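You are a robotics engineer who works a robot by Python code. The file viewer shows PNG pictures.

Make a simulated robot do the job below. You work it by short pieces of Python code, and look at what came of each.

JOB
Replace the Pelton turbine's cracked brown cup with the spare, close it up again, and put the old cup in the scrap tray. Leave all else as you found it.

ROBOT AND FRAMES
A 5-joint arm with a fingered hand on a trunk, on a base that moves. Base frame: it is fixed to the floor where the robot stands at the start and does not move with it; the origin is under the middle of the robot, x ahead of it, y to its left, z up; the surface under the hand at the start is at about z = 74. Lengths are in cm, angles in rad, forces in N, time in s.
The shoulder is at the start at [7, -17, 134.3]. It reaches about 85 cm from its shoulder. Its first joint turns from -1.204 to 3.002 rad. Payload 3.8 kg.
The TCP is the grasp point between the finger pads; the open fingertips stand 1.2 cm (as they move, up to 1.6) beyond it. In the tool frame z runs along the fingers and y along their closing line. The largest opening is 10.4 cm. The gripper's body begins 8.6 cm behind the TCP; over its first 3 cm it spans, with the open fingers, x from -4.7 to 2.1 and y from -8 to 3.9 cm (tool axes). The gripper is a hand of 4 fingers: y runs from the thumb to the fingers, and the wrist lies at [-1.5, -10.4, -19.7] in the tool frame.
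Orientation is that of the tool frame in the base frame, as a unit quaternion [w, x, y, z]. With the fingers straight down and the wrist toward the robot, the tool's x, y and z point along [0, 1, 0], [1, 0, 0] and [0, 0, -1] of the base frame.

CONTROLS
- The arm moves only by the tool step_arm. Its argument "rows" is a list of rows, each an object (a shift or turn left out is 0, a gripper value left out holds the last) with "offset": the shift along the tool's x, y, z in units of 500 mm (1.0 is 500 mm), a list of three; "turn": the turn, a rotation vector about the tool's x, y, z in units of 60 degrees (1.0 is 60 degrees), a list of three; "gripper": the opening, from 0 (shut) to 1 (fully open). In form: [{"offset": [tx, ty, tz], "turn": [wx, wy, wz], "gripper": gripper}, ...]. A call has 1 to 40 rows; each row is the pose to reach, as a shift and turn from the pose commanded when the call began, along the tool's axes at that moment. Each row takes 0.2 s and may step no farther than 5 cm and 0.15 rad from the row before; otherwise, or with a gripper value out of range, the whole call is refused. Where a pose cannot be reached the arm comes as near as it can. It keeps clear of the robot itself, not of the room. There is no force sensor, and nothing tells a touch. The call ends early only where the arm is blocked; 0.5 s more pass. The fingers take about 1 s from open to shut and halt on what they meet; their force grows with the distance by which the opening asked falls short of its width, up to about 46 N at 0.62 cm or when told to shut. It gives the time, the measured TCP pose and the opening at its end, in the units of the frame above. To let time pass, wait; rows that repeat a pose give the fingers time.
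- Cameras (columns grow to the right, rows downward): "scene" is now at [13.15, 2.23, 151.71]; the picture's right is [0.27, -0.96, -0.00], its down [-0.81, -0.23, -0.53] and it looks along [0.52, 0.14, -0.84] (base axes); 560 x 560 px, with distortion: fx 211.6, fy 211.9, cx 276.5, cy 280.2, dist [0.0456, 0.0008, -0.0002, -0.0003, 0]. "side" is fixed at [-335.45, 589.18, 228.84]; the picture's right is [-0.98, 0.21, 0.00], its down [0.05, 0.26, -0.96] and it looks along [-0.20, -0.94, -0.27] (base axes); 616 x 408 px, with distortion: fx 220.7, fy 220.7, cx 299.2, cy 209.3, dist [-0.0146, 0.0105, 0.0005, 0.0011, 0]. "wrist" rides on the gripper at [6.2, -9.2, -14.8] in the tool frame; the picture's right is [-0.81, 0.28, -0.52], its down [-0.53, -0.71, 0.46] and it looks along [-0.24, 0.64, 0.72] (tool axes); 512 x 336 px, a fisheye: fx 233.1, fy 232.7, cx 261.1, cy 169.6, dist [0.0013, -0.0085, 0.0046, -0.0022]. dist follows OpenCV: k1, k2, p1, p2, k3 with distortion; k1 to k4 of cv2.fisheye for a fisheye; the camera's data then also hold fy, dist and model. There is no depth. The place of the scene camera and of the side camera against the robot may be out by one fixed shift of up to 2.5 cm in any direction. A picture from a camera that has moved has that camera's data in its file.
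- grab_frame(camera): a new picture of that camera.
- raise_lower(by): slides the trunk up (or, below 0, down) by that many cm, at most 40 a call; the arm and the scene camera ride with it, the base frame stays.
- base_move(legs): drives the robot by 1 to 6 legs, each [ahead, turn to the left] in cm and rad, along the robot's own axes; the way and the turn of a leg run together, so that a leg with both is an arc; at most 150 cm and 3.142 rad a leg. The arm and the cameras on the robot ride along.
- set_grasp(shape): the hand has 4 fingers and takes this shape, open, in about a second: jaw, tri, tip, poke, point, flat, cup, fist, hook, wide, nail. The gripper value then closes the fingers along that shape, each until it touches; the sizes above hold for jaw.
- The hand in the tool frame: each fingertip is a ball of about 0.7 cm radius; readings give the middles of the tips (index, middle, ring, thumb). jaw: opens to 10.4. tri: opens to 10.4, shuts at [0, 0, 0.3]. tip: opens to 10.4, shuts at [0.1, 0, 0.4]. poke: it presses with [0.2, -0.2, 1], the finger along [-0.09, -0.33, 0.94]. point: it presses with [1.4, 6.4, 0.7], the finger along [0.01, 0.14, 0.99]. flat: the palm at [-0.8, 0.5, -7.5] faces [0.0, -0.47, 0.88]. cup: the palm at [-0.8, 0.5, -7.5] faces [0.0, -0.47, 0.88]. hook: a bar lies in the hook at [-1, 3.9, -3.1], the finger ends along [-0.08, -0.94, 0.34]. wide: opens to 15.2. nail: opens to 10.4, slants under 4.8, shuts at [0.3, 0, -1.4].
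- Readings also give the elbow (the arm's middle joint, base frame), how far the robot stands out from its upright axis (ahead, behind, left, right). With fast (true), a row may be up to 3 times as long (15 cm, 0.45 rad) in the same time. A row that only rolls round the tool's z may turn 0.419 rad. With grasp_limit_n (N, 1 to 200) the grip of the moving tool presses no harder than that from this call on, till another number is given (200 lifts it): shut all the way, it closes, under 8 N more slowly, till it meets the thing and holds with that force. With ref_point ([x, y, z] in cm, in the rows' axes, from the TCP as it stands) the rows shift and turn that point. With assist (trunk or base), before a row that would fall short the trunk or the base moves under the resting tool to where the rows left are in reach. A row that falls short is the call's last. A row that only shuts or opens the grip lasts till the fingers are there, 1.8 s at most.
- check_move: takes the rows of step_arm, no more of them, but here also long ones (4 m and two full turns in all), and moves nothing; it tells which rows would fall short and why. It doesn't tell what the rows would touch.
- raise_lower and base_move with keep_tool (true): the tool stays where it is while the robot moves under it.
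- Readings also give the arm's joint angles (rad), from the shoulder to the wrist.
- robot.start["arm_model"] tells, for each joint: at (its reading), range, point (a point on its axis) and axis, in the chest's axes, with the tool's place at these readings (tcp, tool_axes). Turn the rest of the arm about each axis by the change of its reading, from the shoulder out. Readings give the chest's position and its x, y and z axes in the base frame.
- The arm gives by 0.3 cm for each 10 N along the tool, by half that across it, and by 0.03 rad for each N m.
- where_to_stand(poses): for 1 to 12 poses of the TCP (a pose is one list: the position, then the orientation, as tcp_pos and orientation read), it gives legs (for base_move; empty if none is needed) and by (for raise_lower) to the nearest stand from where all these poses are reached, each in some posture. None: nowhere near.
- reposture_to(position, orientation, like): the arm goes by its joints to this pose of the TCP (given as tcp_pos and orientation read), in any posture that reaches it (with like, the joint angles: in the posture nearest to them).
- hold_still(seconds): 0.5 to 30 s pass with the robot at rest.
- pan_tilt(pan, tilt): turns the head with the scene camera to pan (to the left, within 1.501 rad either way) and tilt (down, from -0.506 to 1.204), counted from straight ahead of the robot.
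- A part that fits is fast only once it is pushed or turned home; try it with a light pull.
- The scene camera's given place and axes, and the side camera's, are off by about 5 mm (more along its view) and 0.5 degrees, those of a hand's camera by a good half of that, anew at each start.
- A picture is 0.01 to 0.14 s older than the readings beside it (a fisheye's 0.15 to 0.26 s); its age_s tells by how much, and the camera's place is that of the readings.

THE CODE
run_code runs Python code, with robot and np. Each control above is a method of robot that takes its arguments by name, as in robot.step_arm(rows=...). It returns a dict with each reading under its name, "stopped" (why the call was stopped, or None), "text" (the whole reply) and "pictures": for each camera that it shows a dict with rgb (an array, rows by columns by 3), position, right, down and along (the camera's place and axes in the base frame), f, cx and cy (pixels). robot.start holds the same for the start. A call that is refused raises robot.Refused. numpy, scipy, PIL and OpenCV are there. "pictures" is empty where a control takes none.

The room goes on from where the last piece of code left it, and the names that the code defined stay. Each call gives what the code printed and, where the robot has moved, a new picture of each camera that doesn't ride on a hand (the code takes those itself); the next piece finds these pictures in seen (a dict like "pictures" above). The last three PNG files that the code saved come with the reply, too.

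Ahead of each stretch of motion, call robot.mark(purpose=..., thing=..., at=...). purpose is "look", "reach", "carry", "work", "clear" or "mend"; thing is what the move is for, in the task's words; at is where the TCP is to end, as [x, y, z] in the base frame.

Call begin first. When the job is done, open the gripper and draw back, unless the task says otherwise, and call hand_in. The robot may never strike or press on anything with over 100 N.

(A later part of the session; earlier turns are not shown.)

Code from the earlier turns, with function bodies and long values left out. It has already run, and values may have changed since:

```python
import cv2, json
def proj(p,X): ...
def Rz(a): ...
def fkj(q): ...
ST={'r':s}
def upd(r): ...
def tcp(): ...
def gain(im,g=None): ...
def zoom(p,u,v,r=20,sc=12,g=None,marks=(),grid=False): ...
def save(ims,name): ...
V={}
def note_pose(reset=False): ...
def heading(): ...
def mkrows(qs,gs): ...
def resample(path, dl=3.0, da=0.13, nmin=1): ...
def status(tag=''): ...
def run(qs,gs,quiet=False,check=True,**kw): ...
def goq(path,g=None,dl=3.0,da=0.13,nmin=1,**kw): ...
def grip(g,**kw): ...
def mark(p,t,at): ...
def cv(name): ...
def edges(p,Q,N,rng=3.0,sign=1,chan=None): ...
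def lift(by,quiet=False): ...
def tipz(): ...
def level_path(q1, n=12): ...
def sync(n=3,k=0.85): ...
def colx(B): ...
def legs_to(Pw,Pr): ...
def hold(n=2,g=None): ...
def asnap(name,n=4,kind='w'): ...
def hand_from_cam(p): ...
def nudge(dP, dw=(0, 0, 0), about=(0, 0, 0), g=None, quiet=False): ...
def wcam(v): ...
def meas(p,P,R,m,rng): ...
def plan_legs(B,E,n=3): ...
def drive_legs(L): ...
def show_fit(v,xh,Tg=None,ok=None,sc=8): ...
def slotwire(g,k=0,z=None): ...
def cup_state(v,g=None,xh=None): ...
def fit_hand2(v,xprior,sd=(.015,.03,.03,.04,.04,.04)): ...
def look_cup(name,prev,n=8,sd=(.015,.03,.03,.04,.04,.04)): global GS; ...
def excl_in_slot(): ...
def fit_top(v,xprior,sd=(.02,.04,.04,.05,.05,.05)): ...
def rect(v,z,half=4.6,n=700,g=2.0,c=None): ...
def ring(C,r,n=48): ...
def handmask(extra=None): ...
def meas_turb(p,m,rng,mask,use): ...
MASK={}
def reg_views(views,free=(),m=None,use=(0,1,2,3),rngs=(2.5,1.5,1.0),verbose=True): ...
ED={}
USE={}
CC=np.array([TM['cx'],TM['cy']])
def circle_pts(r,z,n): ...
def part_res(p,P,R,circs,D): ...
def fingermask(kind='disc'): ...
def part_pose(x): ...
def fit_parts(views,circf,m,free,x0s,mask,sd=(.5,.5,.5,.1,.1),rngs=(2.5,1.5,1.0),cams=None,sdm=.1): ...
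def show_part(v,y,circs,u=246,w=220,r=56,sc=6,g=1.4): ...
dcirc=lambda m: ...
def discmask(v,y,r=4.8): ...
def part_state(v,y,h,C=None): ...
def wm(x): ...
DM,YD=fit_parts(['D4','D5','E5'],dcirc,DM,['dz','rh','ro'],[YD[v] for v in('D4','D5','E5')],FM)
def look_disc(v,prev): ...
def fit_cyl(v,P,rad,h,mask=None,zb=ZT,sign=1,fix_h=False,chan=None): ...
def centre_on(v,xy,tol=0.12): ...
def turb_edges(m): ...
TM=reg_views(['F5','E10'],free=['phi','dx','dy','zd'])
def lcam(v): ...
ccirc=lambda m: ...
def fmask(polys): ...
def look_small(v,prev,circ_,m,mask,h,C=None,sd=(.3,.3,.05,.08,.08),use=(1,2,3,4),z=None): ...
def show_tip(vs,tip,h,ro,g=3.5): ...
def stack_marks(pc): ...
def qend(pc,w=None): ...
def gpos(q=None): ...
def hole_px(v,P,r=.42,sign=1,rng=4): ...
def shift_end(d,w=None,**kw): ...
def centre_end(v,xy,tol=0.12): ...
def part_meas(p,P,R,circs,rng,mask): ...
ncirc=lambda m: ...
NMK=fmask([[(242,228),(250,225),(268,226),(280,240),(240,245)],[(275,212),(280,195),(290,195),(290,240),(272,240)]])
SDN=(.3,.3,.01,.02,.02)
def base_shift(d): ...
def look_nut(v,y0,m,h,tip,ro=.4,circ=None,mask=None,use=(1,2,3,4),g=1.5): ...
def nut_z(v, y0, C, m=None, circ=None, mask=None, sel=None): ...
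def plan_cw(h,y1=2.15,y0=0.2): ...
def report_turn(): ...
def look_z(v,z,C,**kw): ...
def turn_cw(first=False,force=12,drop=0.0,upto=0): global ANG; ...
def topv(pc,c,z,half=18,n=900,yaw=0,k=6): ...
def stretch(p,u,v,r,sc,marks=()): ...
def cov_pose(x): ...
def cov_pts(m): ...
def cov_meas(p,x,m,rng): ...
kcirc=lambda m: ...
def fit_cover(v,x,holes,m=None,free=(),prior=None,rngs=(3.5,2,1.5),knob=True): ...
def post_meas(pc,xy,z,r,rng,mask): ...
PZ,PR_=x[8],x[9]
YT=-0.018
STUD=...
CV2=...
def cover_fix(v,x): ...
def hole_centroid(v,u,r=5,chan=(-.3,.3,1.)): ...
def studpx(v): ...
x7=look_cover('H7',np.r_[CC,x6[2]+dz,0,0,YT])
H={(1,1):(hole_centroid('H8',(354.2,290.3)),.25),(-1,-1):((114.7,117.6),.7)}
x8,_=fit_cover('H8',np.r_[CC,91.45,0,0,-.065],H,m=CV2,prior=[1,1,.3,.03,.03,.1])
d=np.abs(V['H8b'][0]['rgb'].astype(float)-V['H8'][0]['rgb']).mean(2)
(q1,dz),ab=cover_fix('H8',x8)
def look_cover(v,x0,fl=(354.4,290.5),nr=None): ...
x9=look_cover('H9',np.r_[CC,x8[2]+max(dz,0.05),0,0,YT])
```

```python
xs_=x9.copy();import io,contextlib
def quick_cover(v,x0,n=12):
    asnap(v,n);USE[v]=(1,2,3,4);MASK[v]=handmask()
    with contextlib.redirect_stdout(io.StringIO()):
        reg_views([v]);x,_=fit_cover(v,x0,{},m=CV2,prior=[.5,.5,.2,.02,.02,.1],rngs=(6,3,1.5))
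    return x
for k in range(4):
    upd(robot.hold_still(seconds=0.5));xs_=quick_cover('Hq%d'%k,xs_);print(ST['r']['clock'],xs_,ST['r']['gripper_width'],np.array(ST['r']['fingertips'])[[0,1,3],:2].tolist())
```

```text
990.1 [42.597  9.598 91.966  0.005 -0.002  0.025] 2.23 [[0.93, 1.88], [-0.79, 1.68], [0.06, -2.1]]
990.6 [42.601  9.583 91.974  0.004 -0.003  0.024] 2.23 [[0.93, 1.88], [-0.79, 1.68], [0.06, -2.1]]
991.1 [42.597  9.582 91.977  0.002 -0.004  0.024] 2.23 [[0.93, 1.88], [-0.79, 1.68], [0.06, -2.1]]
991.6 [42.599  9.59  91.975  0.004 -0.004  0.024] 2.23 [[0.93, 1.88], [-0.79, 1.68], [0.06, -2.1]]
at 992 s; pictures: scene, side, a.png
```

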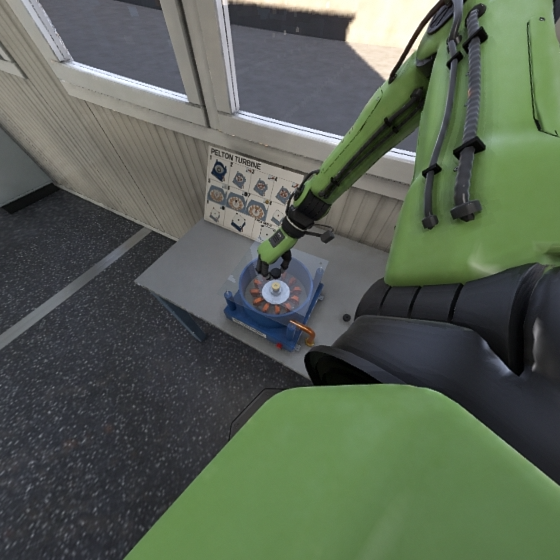

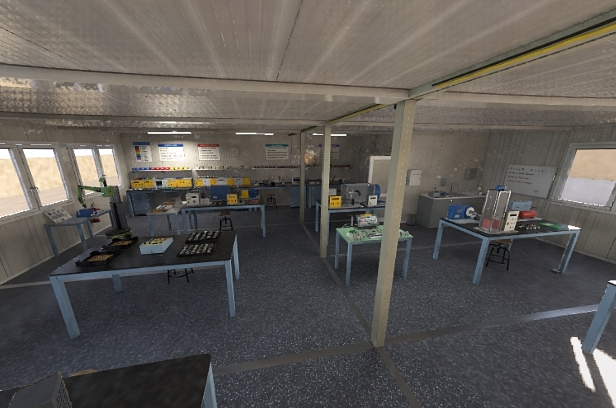

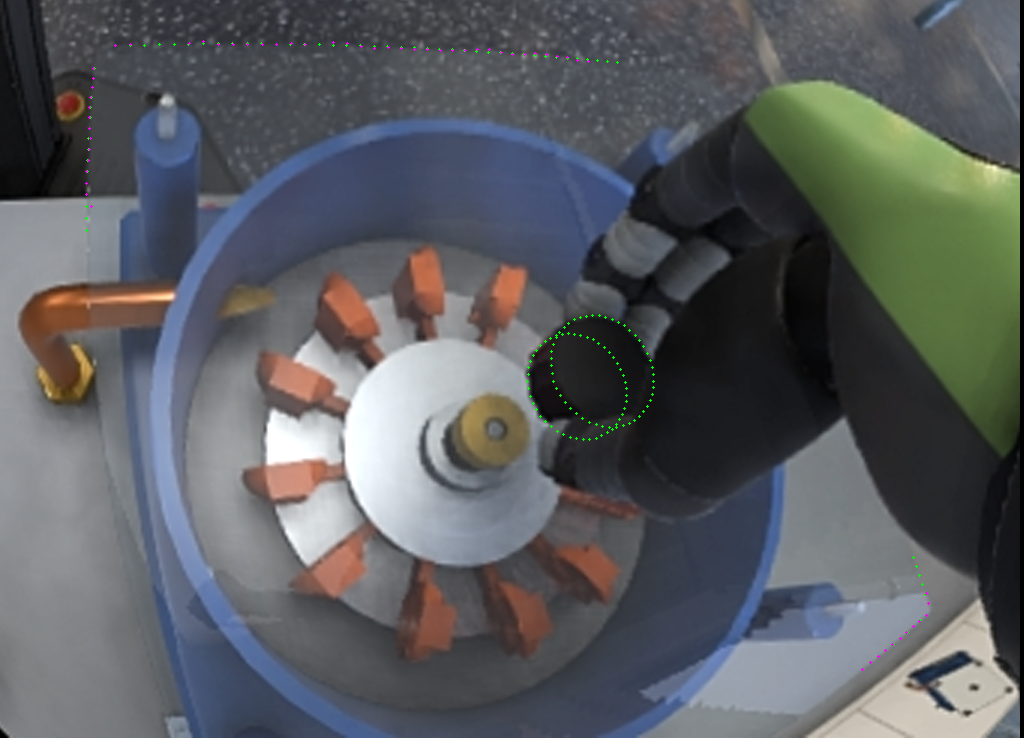

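```python
def run_keep(qs):
    rows=mkrows(qs,[0]*len(qs))
    for r_ in rows: r_.pop('gripper')
    r=upd(robot.step_arm(rows=rows))
    if r['stopped']: print(r['text']);raise Exception('stopped')
    ST['q']=np.array(qs[-1]);note_pose();status()
(q1,dz),ab=cover_fix('Hq3',xs_)
assert dz>-0.55
run_keep(resample([ST['q'],q1],3,.02,3)+[q1])
x10=quick_cover('H10',np.r_[CC,xs_[2]+dz,0,0,YT]);print(x10)
x10=look_cover('H10',x10,fl=None)
```

```text
nudge dz -0.19
 t 992.7 tcp [42.57  9.76 93.58] w 2.22 dq [-0.001  0.     0.008 -0.01  -0.   ] drot [-0.001  0.001  0.001] chest [  2.237 -15.776 129.73 ] [2.31, -15.59, 129.72]
[42.595  9.607 91.812 -0.    -0.005 -0.007]
H10 [ 0.    -0.     0.002  0.084 -0.136  0.175] [(21, 0.28), (53, 0.16), (58, 0.17)]
H10 [42.601  9.608 91.809  0.001 -0.004 -0.007] sd [0.029 0.021 0.021 0.003 0.003 0.002] [(32, -0.01), (14, 0.04), (10, -0.03), (4, -0.05)] holes []
    FL [-0.006  0.236  0.58 ]
    FR [0.229 0.233 0.56 ]
    NL [-0.009  0.001  0.499]
    NR [ 0.226 -0.002  0.478]
hand [42.669  9.631 93.593] tipz 93.4127622323553 [[0.79, 1.87, 0.39], [-0.95, 1.68, 0.34], [-2.52, -0.42, -6.53], [-0.11, -2.01, 0.27]]
at 993 s; pictures: scene, side, a.png, b.png
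```

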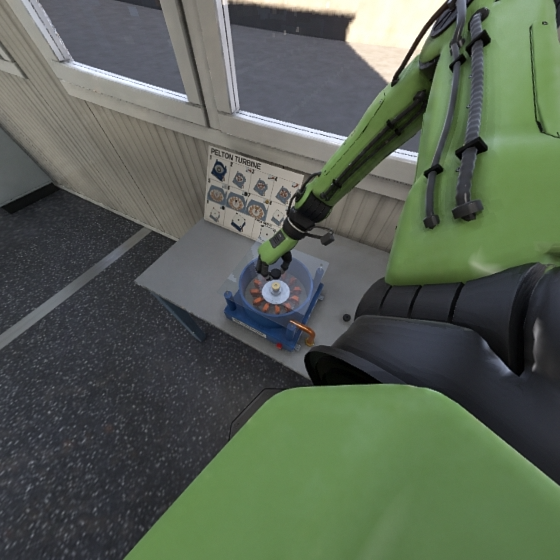

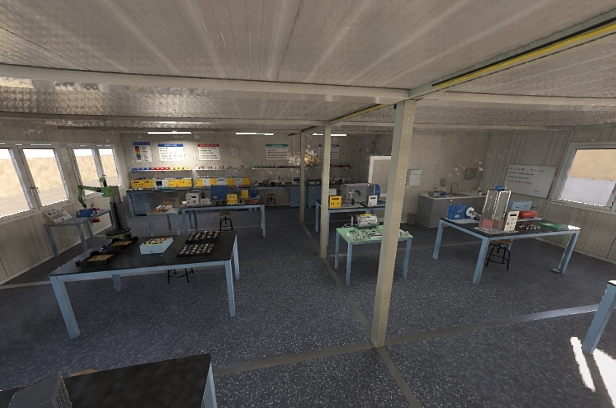

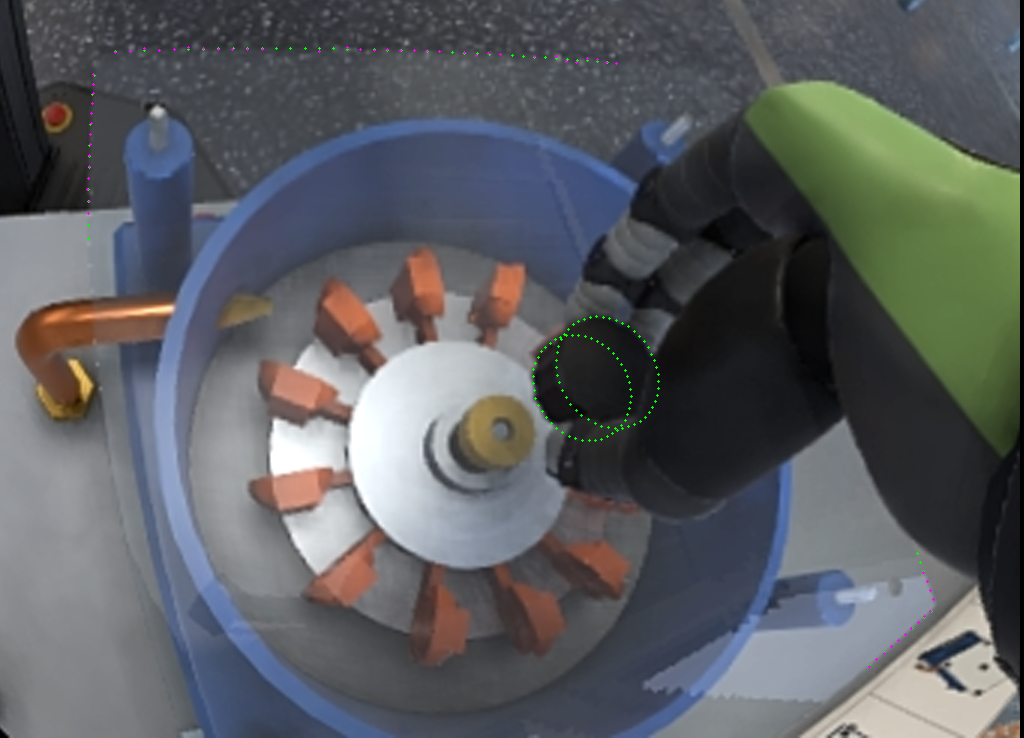

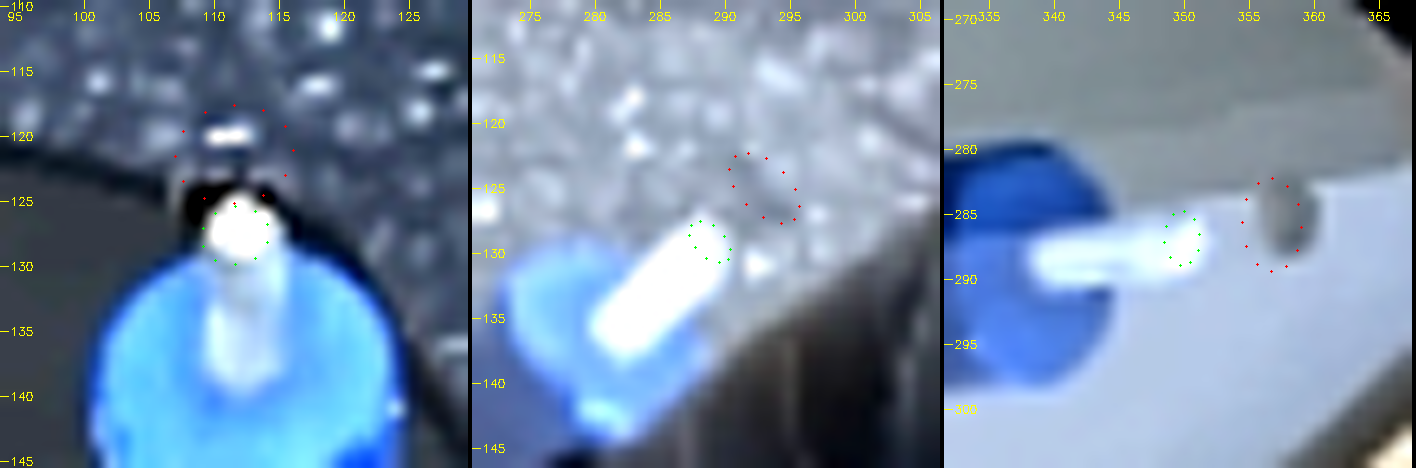

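```python
(q1,dz),ab=cover_fix('H10',x10)
assert dz>-0.4
run_keep([q1,q1])
x11=quick_cover('H11',np.r_[CC,x10[2]+dz,0,0,YT]);print(x11)
x11=look_cover('H11',x11,fl=None)
```

```text
nudge dz -0.1
 t 993.2 tcp [42.33  9.65 93.46] w 2.22 dq [-0.001  0.003  0.002 -0.     0.004] drot [-0.004  0.004 -0.001] chest [  2.098 -15.77  129.709] [2.31, -15.59, 129.72]
[42.541  9.589 91.752 -0.001 -0.011 -0.017]
H11 [ 0.007 -0.008  0.001 -0.084 -0.083  0.097] [(23, 0.14), (53, 0.2), (56, 0.13)]
H11 [42.527  9.575 91.751 -0.001 -0.012 -0.019] sd [0.032 0.022 0.022 0.004 0.003 0.002] [(34, -0.01), (13, 0.02), (10, 0.05), (3, -0.18)] holes []
    FL [0.051 0.071 0.589]
    FR [0.026 0.071 0.603]
    NL [0.053 0.096 0.339]
    NR [0.028 0.096 0.352]
hand [42.598  9.597 93.535] tipz 93.31400407520391 [[0.79, 1.87, 0.39], [-0.95, 1.68, 0.34], [-2.52, -0.42, -6.53], [-0.11, -2.01, 0.27]]
at 993 s; pictures: scene, side, a.png, b.png
```

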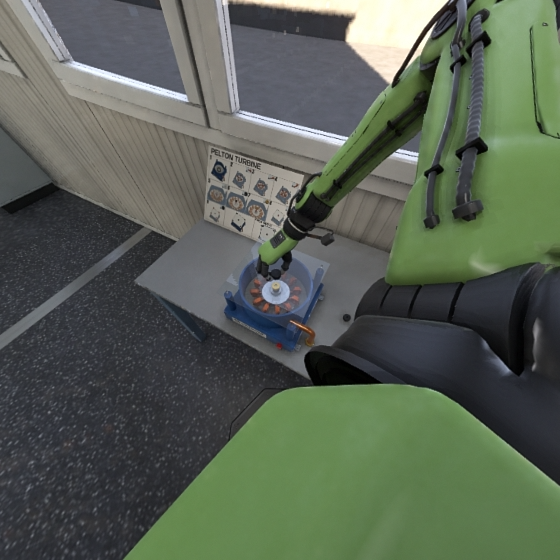

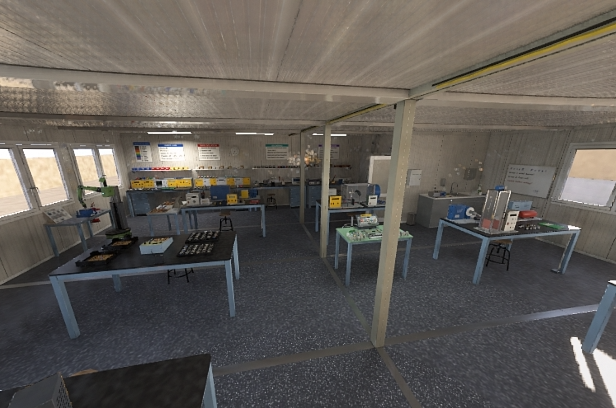

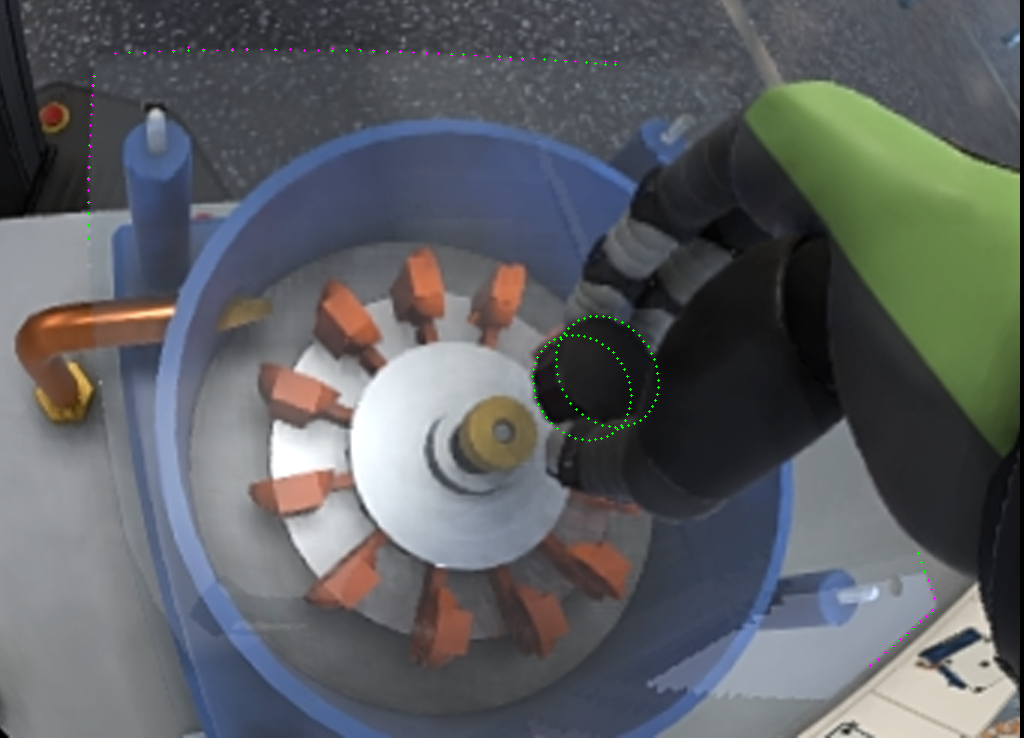

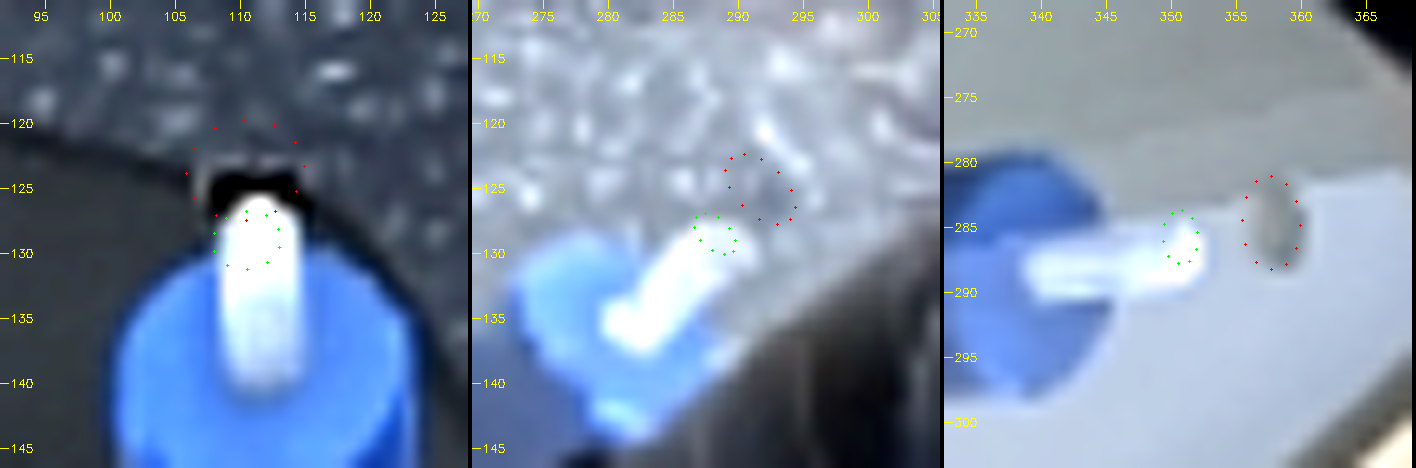

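```python
mark('work','cover',[CC[0],CC[1],91.3])
lift(-0.85)
x12=quick_cover('H12',x11-[0,0,.85,0,0,0]);print(x12)
x12=look_cover('H12',x12,fl=None)
```

```text
lift t 994.0 tcp [42.44  9.51 92.59] w 2.22 dq [0.    0.003 0.002 0.002 0.004] drot [-0.004  0.004 -0.001] chest [  2.208 -15.91  128.839] [2.38, -15.76, 128.94]
[42.491  9.531 90.831 -0.007 -0.005 -0.016]
H12 [-0.001 -0.003  0.001 -0.036 -0.056 -0.068] [(20, 0.2), (53, 0.18), (56, 0.15)]
H12 [42.498  9.531 90.829 -0.008 -0.004 -0.016] sd [0.029 0.02  0.022 0.004 0.003 0.002] [(29, -0.03), (14, 0.03), (10, 0.04), (4, -0.21)] holes []
    FL [-0.012  0.055 -0.488]
    FR [ 0.027  0.056 -0.317]
    NL [-0.012  0.016 -0.584]
    NR [ 0.027  0.016 -0.414]
hand [42.587  9.551 92.626] tipz 92.55496172041316 [[0.79, 1.87, 0.39], [-0.95, 1.68, 0.34], [-2.52, -0.42, -6.53], [-0.11, -2.01, 0.27]]
at 994 s; pictures: scene, side, a.png, b.png
```

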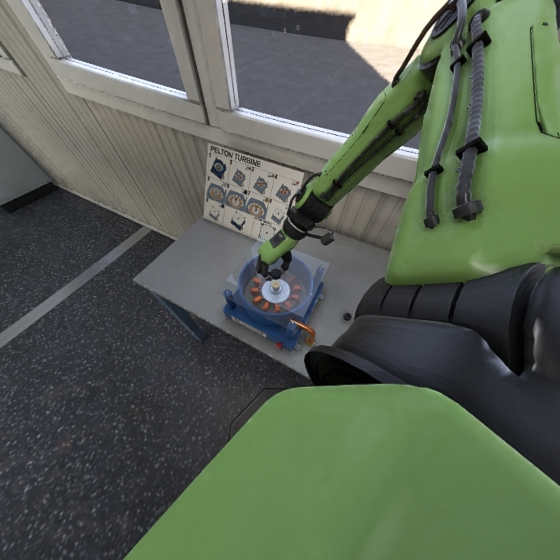

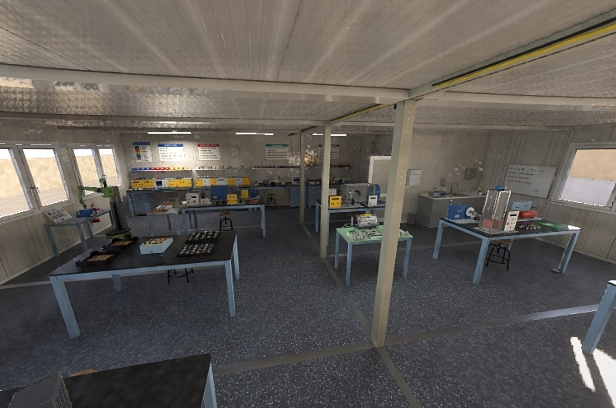

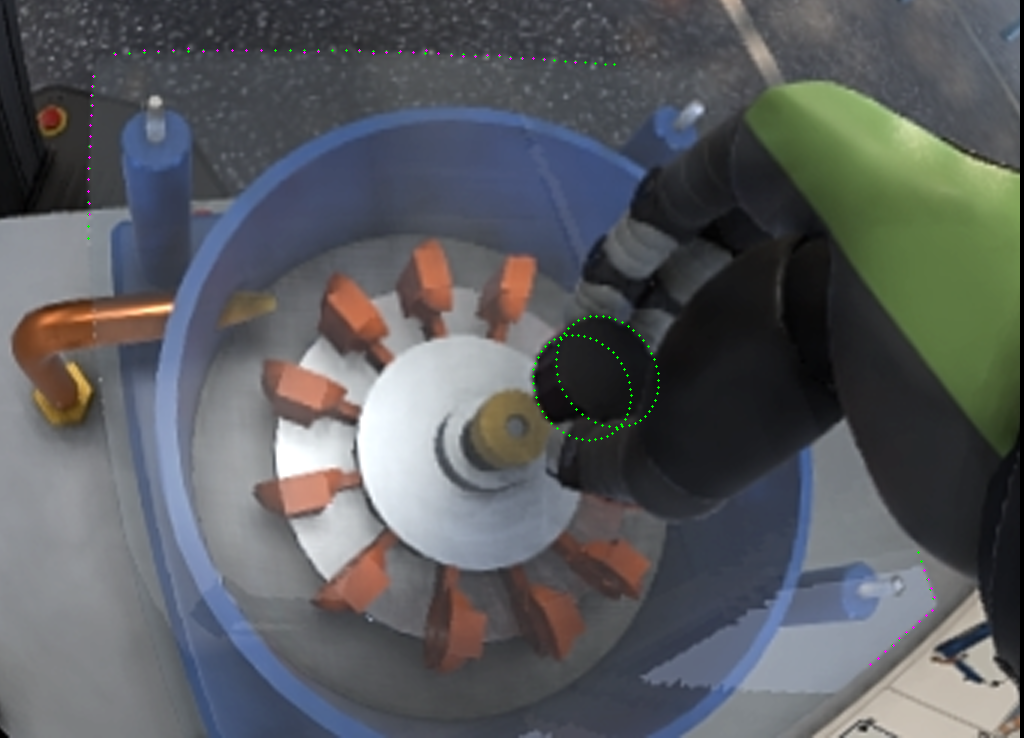

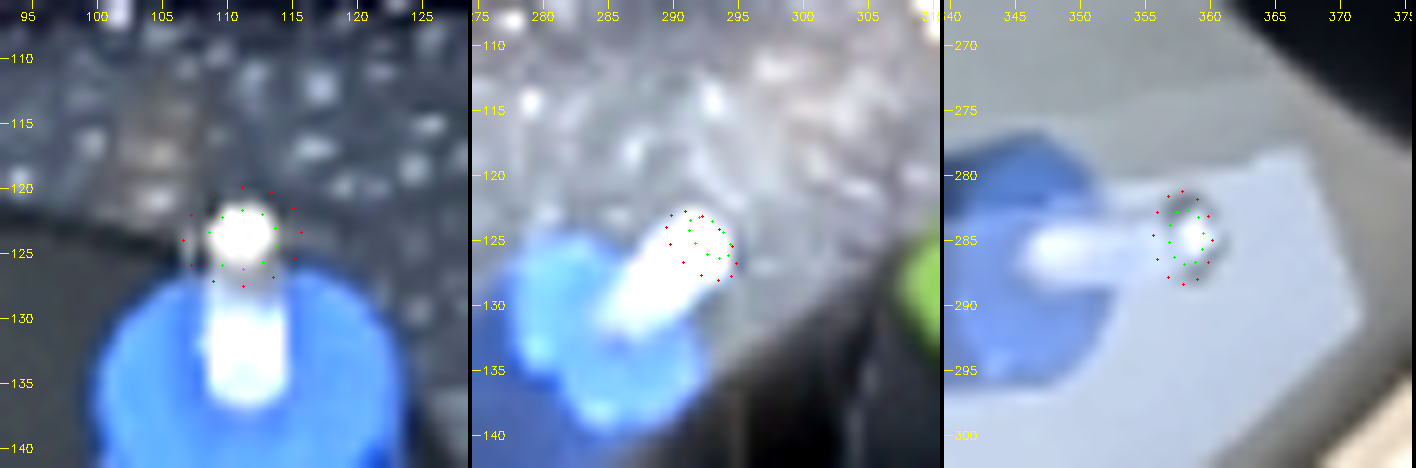

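```python
lift(-1.42)
x13=quick_cover('H13',np.r_[x12[:2],89.5,0,0,YT]);print(x13)
x13=look_cover('H13',x13,fl=None)
```

```text
lift t 994.8 tcp [42.41  9.6  91.14] w 2.22 dq [0.002 0.003 0.001 0.005 0.006] drot [-0.004  0.006  0.   ] chest [  2.178 -15.82  127.389] [2.31, -15.84, 127.38]
[42.424  9.5   89.5   -0.001 -0.001 -0.016]
H13 [-0.001 -0.     0.001  0.001 -0.011 -0.156] [(22, 0.25), (50, 0.17), (54, 0.19)]
H13 [42.414  9.494 89.495 -0.001 -0.002 -0.016] sd [0.029 0.021 0.022 0.004 0.003 0.002] [(34, -0.04), (12, 0.05), (10, 0.06), (5, -0.25)] holes []
    FL [-0.102  0.027 -1.771]
    FR [-0.052  0.026 -1.754]
    NL [-0.103 -0.022 -1.815]
    NR [-0.053 -0.023 -1.799]
hand [42.506  9.53  91.238] tipz 91.13353630753869 [[0.77, 1.87, 0.32], [-0.95, 1.68, 0.34], [-2.52, -0.42, -6.53], [-0.11, -2.01, 0.27]]
at 995 s; pictures: scene, side, a.png, b.png
```

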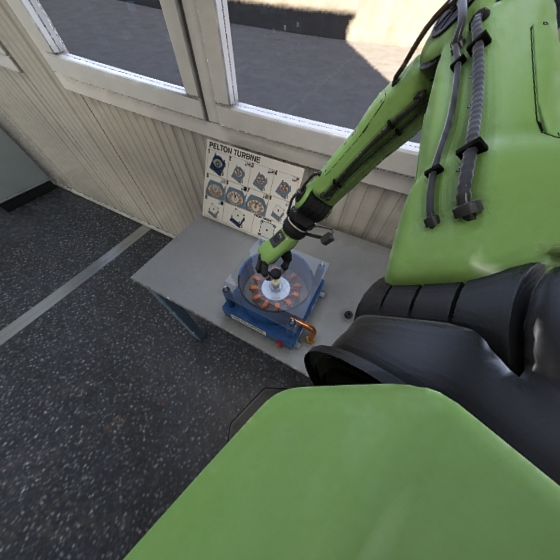

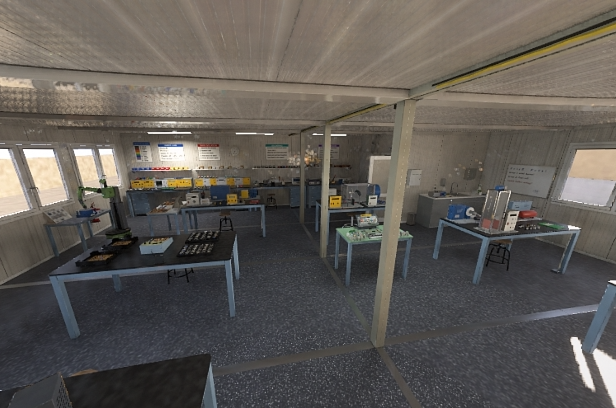

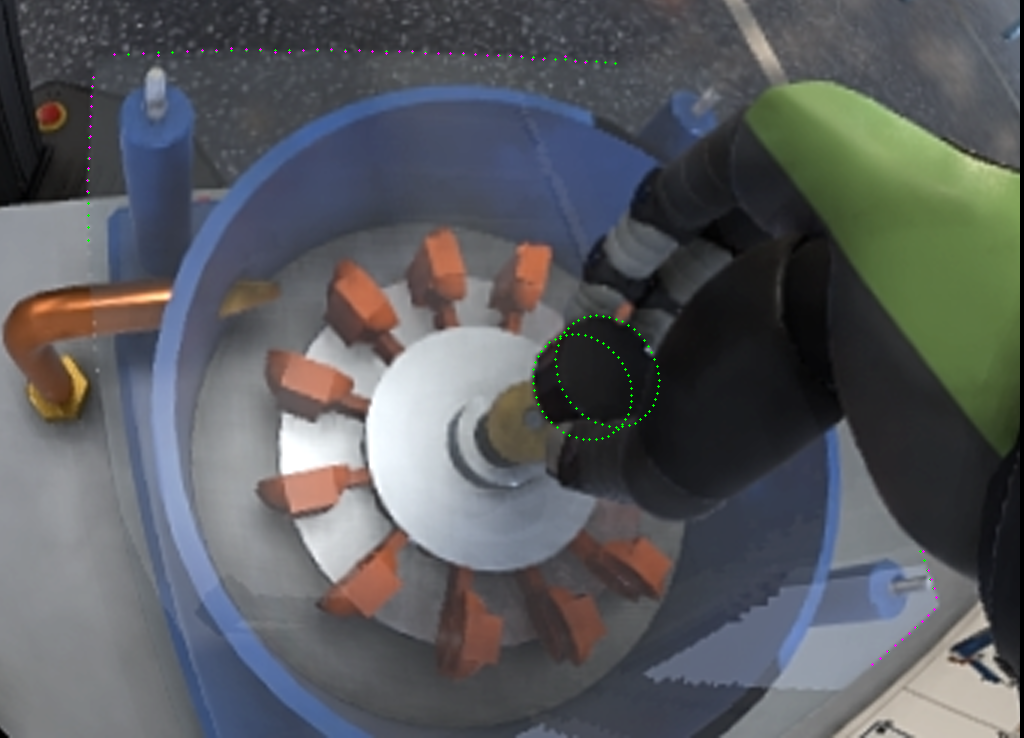

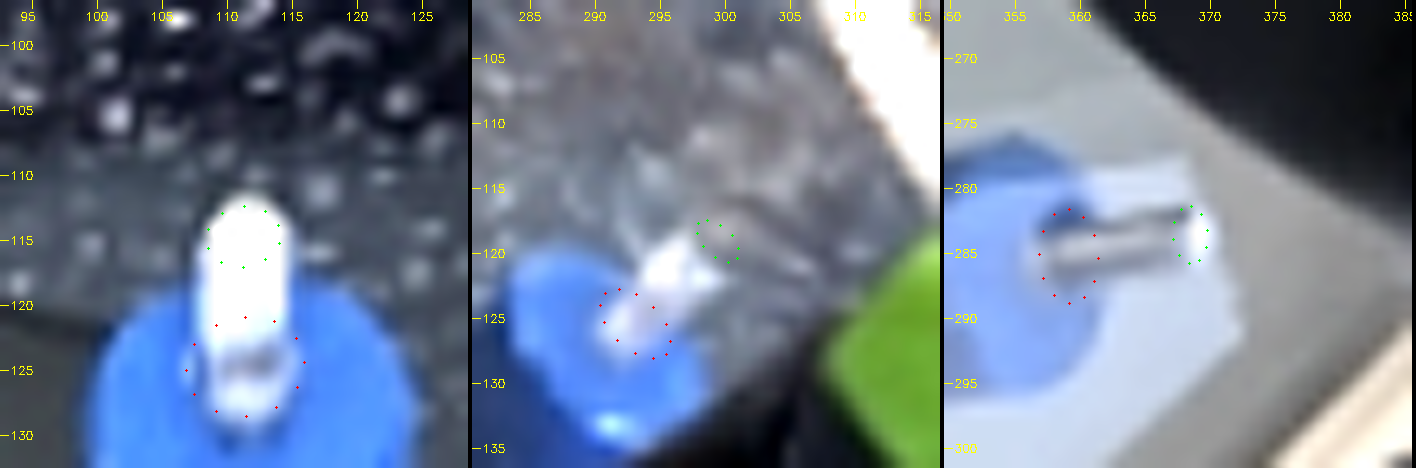

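```python
mark('clear','cover',[CC[0],CC[1],94.5])
grip(0.48)
lift(96.0-tipz())
asnap('H14',12)
NUT={'FL':np.array([46.0,-23.7,75.5]),'FR':np.array([48.55,-15.15,75.5]),'NR':np.array([31.25,-26.2,75.5]),'NL':np.array([33.15,-17.7,75.5])}
HH=38.1;YR=(0.2,2.15);SPOT=(34.7,-26.5)
def goto_nut(k):
    global HH
    HH=38.1;QN=qend(SPOT);P=NUT[k]
    mark('reach','thumb nut',[P[0],P[1],75.3])
    legs,E=legs_to(P,SPOT);print(legs,E,colx(E))
    drive_legs(legs)
    goq(level_path(QN,8),g=0.40)
    lift(79.3-tipz())
    v=k+'a';p=asnap(v,10);pc=cv(v);uv=proj(pc,P)[0]
    save([zoom(pc,uv[0],uv[1],24,14,g=2,marks=[(proj(pc,ring(P,1.25)),(0,255,0)),(proj(pc,ring(P-[0,0,1.15],1.25)),(255,0,0))]),gain(p['rgb'],1.3)],'a.png')
sync(4)
goto_nut('FR')
save([cv2.resize(gain(V['H14'][0]['rgb'],1.2),None,fx=2,fy=2,interpolation=cv2.INTER_CUBIC)],'b.png')
```

```text
t 996.1 tcp [42.42  9.56 91.1 ] w 4.99 dq [-0.001  0.003  0.002  0.002  0.004] drot [-0.001  0.003  0.   ] chest [  2.188 -15.86  127.349] [2.34, -15.81, 127.39]
lift t 997.4 tcp [42.47  9.58 95.97] w 5.07 dq [0.    0.001 0.002 0.003 0.002] drot [-0.001  0.003 -0.001] chest [  2.238 -15.84  132.219] [2.46, -15.8, 132.0]
sync 4 [0.    0.002 0.001 0.002 0.003]
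[[4.450307057036277, -0.6351161932873761]] [  4.977 -12.366   0.588] 9.972469675721339
drive t 999.8 tcp [ 52.43 -15.63  96.01] w 5.07 dq [-0.     0.003  0.    -0.001  0.003] drot [-0.001  0.002  0.003] chest [  5.056 -12.287 132.205] [4.89, -12.28, 132.26]
 t 1002.4 tcp [ 48.58 -14.96  94.36] w 4.24 dq [ 0.001  0.002 -0.003  0.007  0.001] drot [-0.     0.002  0.002] chest [  5.024 -12.183 132.079] [4.92, -12.26, 132.23]
lift t 1004.7 tcp [ 48.45 -15.06  79.43] w 4.28 dq [ 0.001  0.002 -0.001  0.007  0.001] drot [0.    0.005 0.004] chest [  4.894 -12.283 117.149] [5.04, -12.29, 117.11]
at 1005 s; pictures: scene, side, a.png, b.png
```

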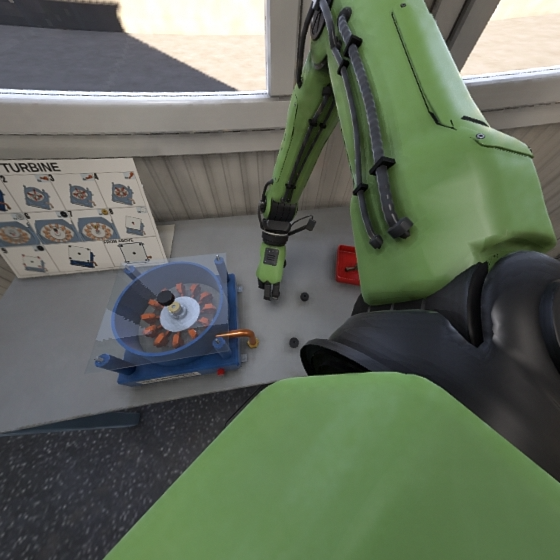

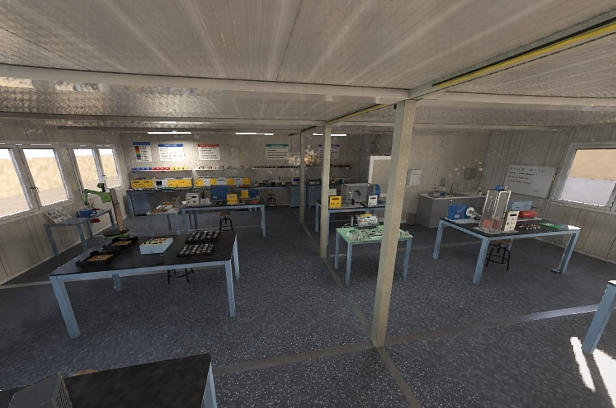

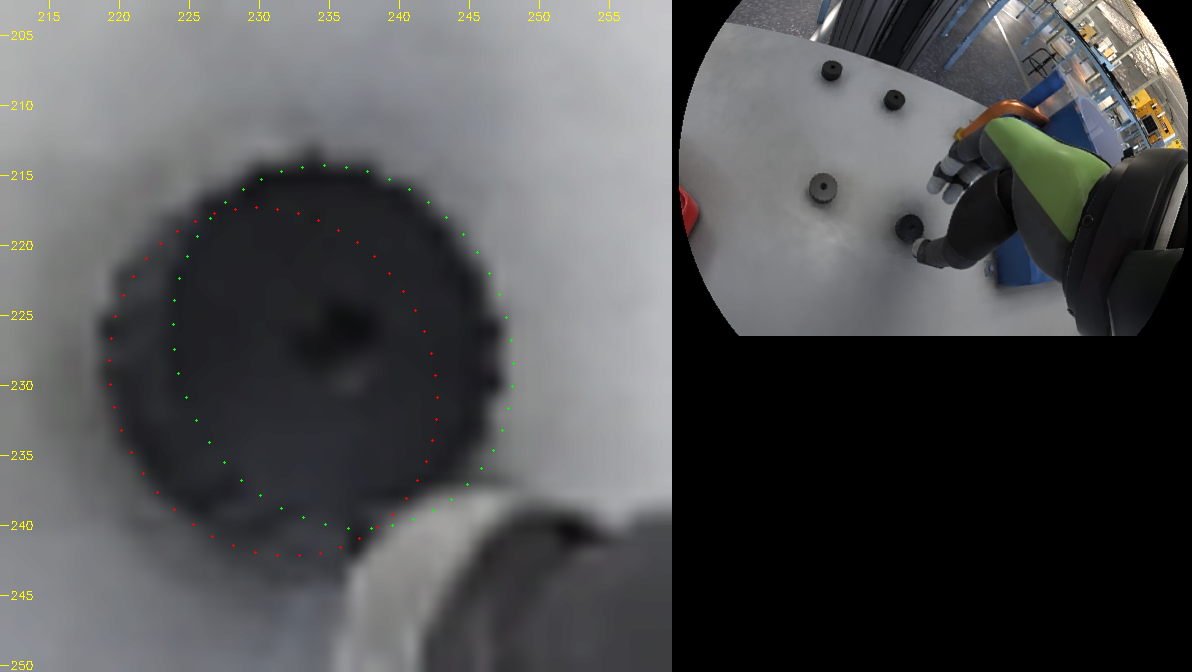

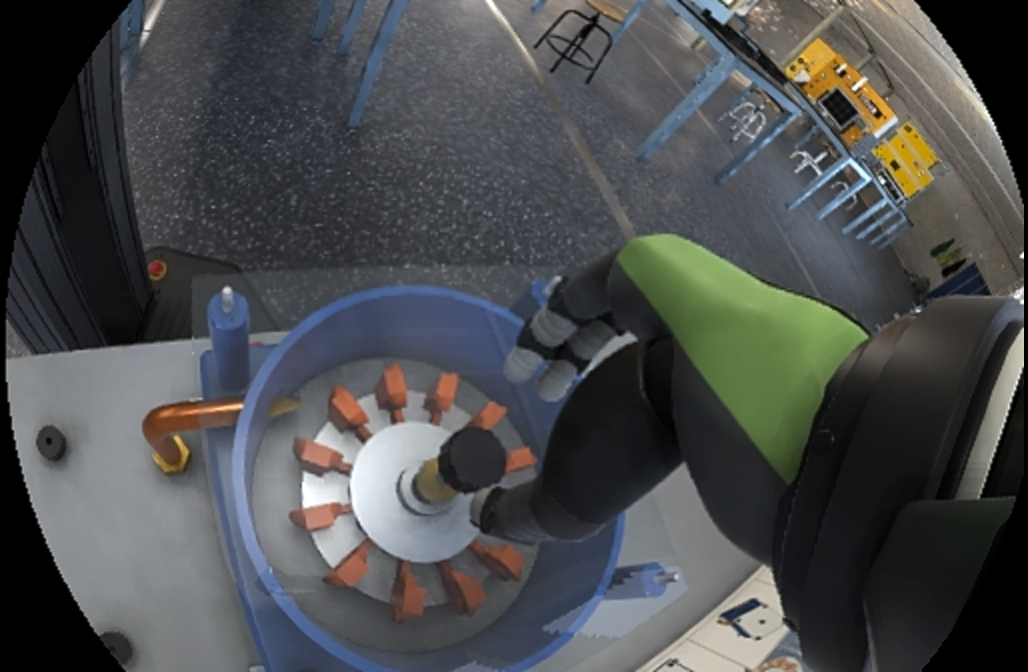

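```python
TNM=dict(r=1.25,h=1.15,ro=.31)
tcirc=lambda m:[(m['r'],-m['h'],64,1,1),(m['r'],0,64,-1,1)]
def pick_nut(k):
    P=NUT[k];x=fit_cyl(k+'a',P,1.25,1.15,zb=P[2]-1.15,fix_h=True);centre_end(k+'a',x,tol=.2)
    lift(75.25-0.5*(tipz()+tcp()[2]));asnap(k+'b',10)
    run([ST['q']]*4,[0]*4,check=False,grasp_limit_n=12);asnap(k+'c',10);print(ST['r']['fingertips'],'tipz',tipz())
    zt_=(Rz(heading())@fkj(ST['q'])[1]).T[:,2];Y0[k]=np.array([0.05,0.03,np.mean([tipz(),tcp()[2]])+.12-75.5,zt_[1],-zt_[0]]);print(Y0[k])
Y0={}
pick_nut('FR')
TNM,o=fit_parts(['FRb'],tcirc,TNM,['r','h'],[Y0['FR']],NMK*0,sd=(.3,.3,.01,.003,.003));YD.update(o)
TMK=fmask([[(240,228),(250,224),(268,225),(280,240),(240,245)],[(271,216),(278,200),(290,195),(290,240),(268,240)],[(262,200),(266,196),(274,200),(268,207)]])
_,o=fit_parts(['FRc'],tcirc,TNM,[],[Y0['FR']],TMK,sd=SDN);YD.update(o)
save([show_part(v,YD[v],tcirc(TNM)+[(.31,0,16)],256,216,22,14,2.6) for v in('FRb','FRc')],'b.png')
```

```text
FRa cyl [ 48.509 -15.227   1.252   1.15 ] 58
off [ 0.027 -0.166]
lift t 1005.8 tcp [ 48.61 -14.9   75.3 ] w 4.29 dq [ 0.003  0.003 -0.001  0.009  0.001] drot [0.    0.005 0.004] chest [  5.054 -12.123 113.019] [5.05, -12.27, 112.91]
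 t 1008.1 tcp [ 48.6  -14.93  75.28] w 1.55 dq [ 0.001  0.002 -0.001  0.009  0.001] drot [0.001 0.003 0.002] chest [  5.044 -12.152 112.999] [5.05, -12.28, 112.92]
[[0.88, 1.52, 0.42], [-0.88, 1.11, 0.41], [-2.52, -0.68, -6.24], [-0.02, -1.75, 0.25]] tipz 75.19850676785718
[ 0.05   0.03  -0.141 -0.048  0.009]
{'r': (1.246, 0.012), 'h': (1.13, 0.056)}
FRb [ 0.272 -0.132 -0.141 -0.048  0.009] sd [0.012 0.017 0.01  0.003 0.003] [21, 29] 0.19
FRc [ 0.315  0.03  -0.139 -0.033  0.011] sd [0.015 0.018 0.01  0.025 0.018] [16, 19] 0.18
at 1008 s; pictures: scene, side, b.png
```

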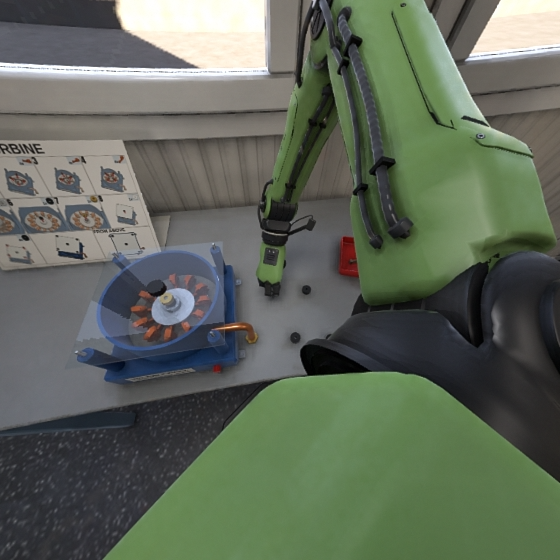

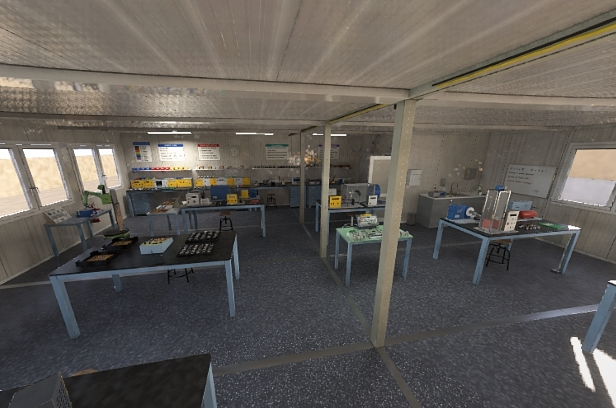

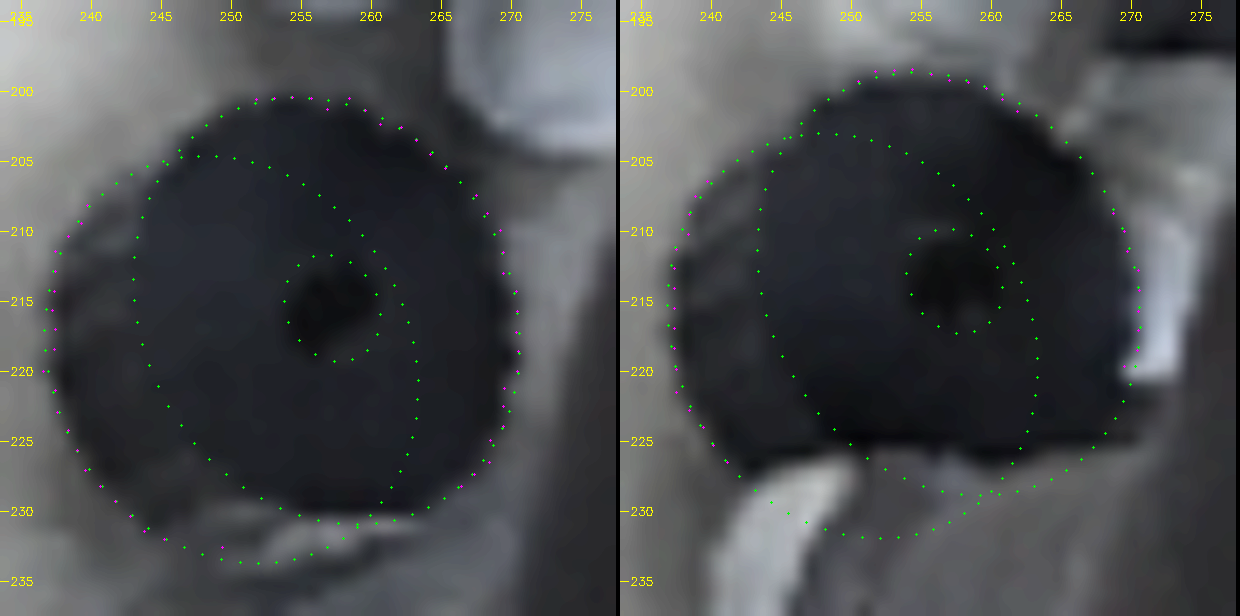

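```python
_te2=turb_edges
def turb_edges(m):
    X,T,K=_te2(m);a=np.linspace(0,2*np.pi,24,endpoint=False);Xs=[X];Ts=[T];Ks=[K]
    for k in('FL','FR','NL','NR'):
        Xs.append(np.c_[STUD[k][0]+PR_*np.cos(a),STUD[k][1]+PR_*np.sin(a),np.full(24,PZ)]);Ts.append(np.c_[-np.sin(a),np.cos(a),0*a]);Ks.append(np.full(24,5))
    return np.vstack(Xs),np.vstack(Ts),np.concatenate(Ks)
def meas_turb(p,m,rng,mask,use):
    X,T,K=turb_edges(m);Q=proj(p,X);Nw=np.cross(T,[0,0,1.]);D=proj(p,X+.05*T)-Q;D/=np.linalg.norm(D,axis=1)[:,None];N=np.c_[-D[:,1],D[:,0]]
    N*=np.sign(((proj(p,X+.05*Nw)-Q)*N).sum(1))[:,None];facing=((p['position']-X)*Nw).sum(1)>0
    o0,s0=edges(p,Q,N,rng,chan=[-.3,.4,1.0]);o1,s1=edges(p,Q,N,rng,sign=0);o2,s2=edges(p,Q,N,rng,chan=[.33,.5,.6]);o3,s3=edges(p,Q,N,rng,sign=-1)
    off=np.choose(K,[o0,o1,o2,o1,o1,np.where(facing,o3,o1)]);st=np.choose(K,[s0,s1,s2,s1,s1,np.where(facing,s3,s1)])
    ok=(st>9)&(np.abs(off)<rng-.05)&(mask[np.clip(Q[:,1].astype(int),0,335),np.clip(Q[:,0].astype(int),0,511)]==0)&np.isin(K,use)&((X-p['position'])@p['along']>0)
    ok&=~((K==1)&facing)
    if True:
        # things under the cover are hidden by the housing's wall when seen from outside it
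        t=(TM['zr']-X[:,2])/(p['position'][2]-X[:,2]);Y=X+(p['position']-X)*t[:,None];ok&=~(np.isin(K,(0,1,4))&(np.linalg.norm(Y[:,:2]-CC,axis=1)>10.3))
    return Q+off[:,None]*N,N,ok,K
def nutmask():
    m=handmask();cv2.circle(m,(255,216),21,1,-1);return m
def show_reg(v,name='a.png',sc=2.5):
    pc=cv(v);im=cv2.resize(gain(pc['rgb'],1.3),None,fx=sc,fy=sc,interpolation=cv2.INTER_CUBIC)
    for u in proj(pc,turb_edges(TM)[0])[ED[v][1]]: cv2.circle(im,tuple(np.int32((u+.5)*sc)),1,(0,255,0),-1)
    save([im],name)
def look_tn(v,k,y0=None,n=12):
    asnap(v,n);y0=YH[k] if y0 is None else y0
    _,o=fit_parts([v],tcirc,TNM,[],[y0],TMK,sd=SDN,rngs=(2.5,1.25,1));YD.update(o);USE[v]=(1,2,3,4,5);MASK[v]=nutmask();reg_views([v],rngs=(3,1.5,1))
    s=part_state(v,YD[v],1.55,STUD[k]);pc=cv(v);print('hand',hand_from_cam(pc)[0],'tipz %.2f'%tipz(),'post edges',int((ED[v][1]&(turb_edges(TM)[2]==5)).sum()))
    save([show_part(v,YD[v],tcirc(TNM)+[(.31,0,16)],255,217,22,14,2.2),zoom(pc,240,222,34,9,g=1.6,marks=[(proj(pc,ring(STUD[k],.25,12)),(0,255,255)),(proj(pc,ring(np.r_[STUD[k][:2],PZ],PR_,24)),(0,255,0))])],'b.png');return s
YH={}
def carry_nut(k):
    YH[k]=np.r_[YD[k+'c'][:2],Y0[k][2:]];S_=STUD[k]
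    mark('carry','thumb nut',[S_[0],S_[1],91.2])
    lift(93.7-tipz())
    p_,r_,_=fkj(ST['q']);g_=p_+r_@[YH[k][0],YH[k][1]-.03,.35]
    legs,E=legs_to(S_[:2]-[.08,0],g_);print(legs,E,colx(E))
    drive_legs(legs);upd(robot.hold_still(seconds=0.5))
    s=look_tn(k+'d',k);show_reg(k+'d');return s
bot,ax,ab=carry_nut('FR')
```

```text
lift t 1010.7 tcp [ 48.51 -14.97  93.66] w 1.49 dq [ 0.001  0.    -0.001  0.007  0.001] drot [0.001 0.003 0.002] chest [  4.954 -12.192 131.379] [5.09, -12.36, 131.38]
[[6.145463913017458, 0.23554476248007686]] [ 9.708 -8.301  0.824] 16.31337639163332
drive t 1012.0 tcp [52.54 -1.   93.78] w 1.49 dq [ 0.001  0.002 -0.001  0.009  0.001] drot [0.001 0.003 0.005] chest [  9.509  -8.295 131.499] [9.52, -8.56, 131.25]
FRd [ 0.379 -0.021 -0.139 -0.037  0.006] sd [0.014 0.017 0.01  0.021 0.018] [17, 28] 0.23
FRd [ 0.001 -0.001 -0.002  0.046  0.101  0.004] [(26, 0.16), (32, 0.24)]
FRd top [52.741 -1.217 93.928] bottom offset [-0.002 -0.066] z 92.38 axis [-0.008 -0.002]
hand [52.791 -0.84  93.792] tipz 93.68 post edges 32
at 1013 s; pictures: scene, side, b.png, a.png
```

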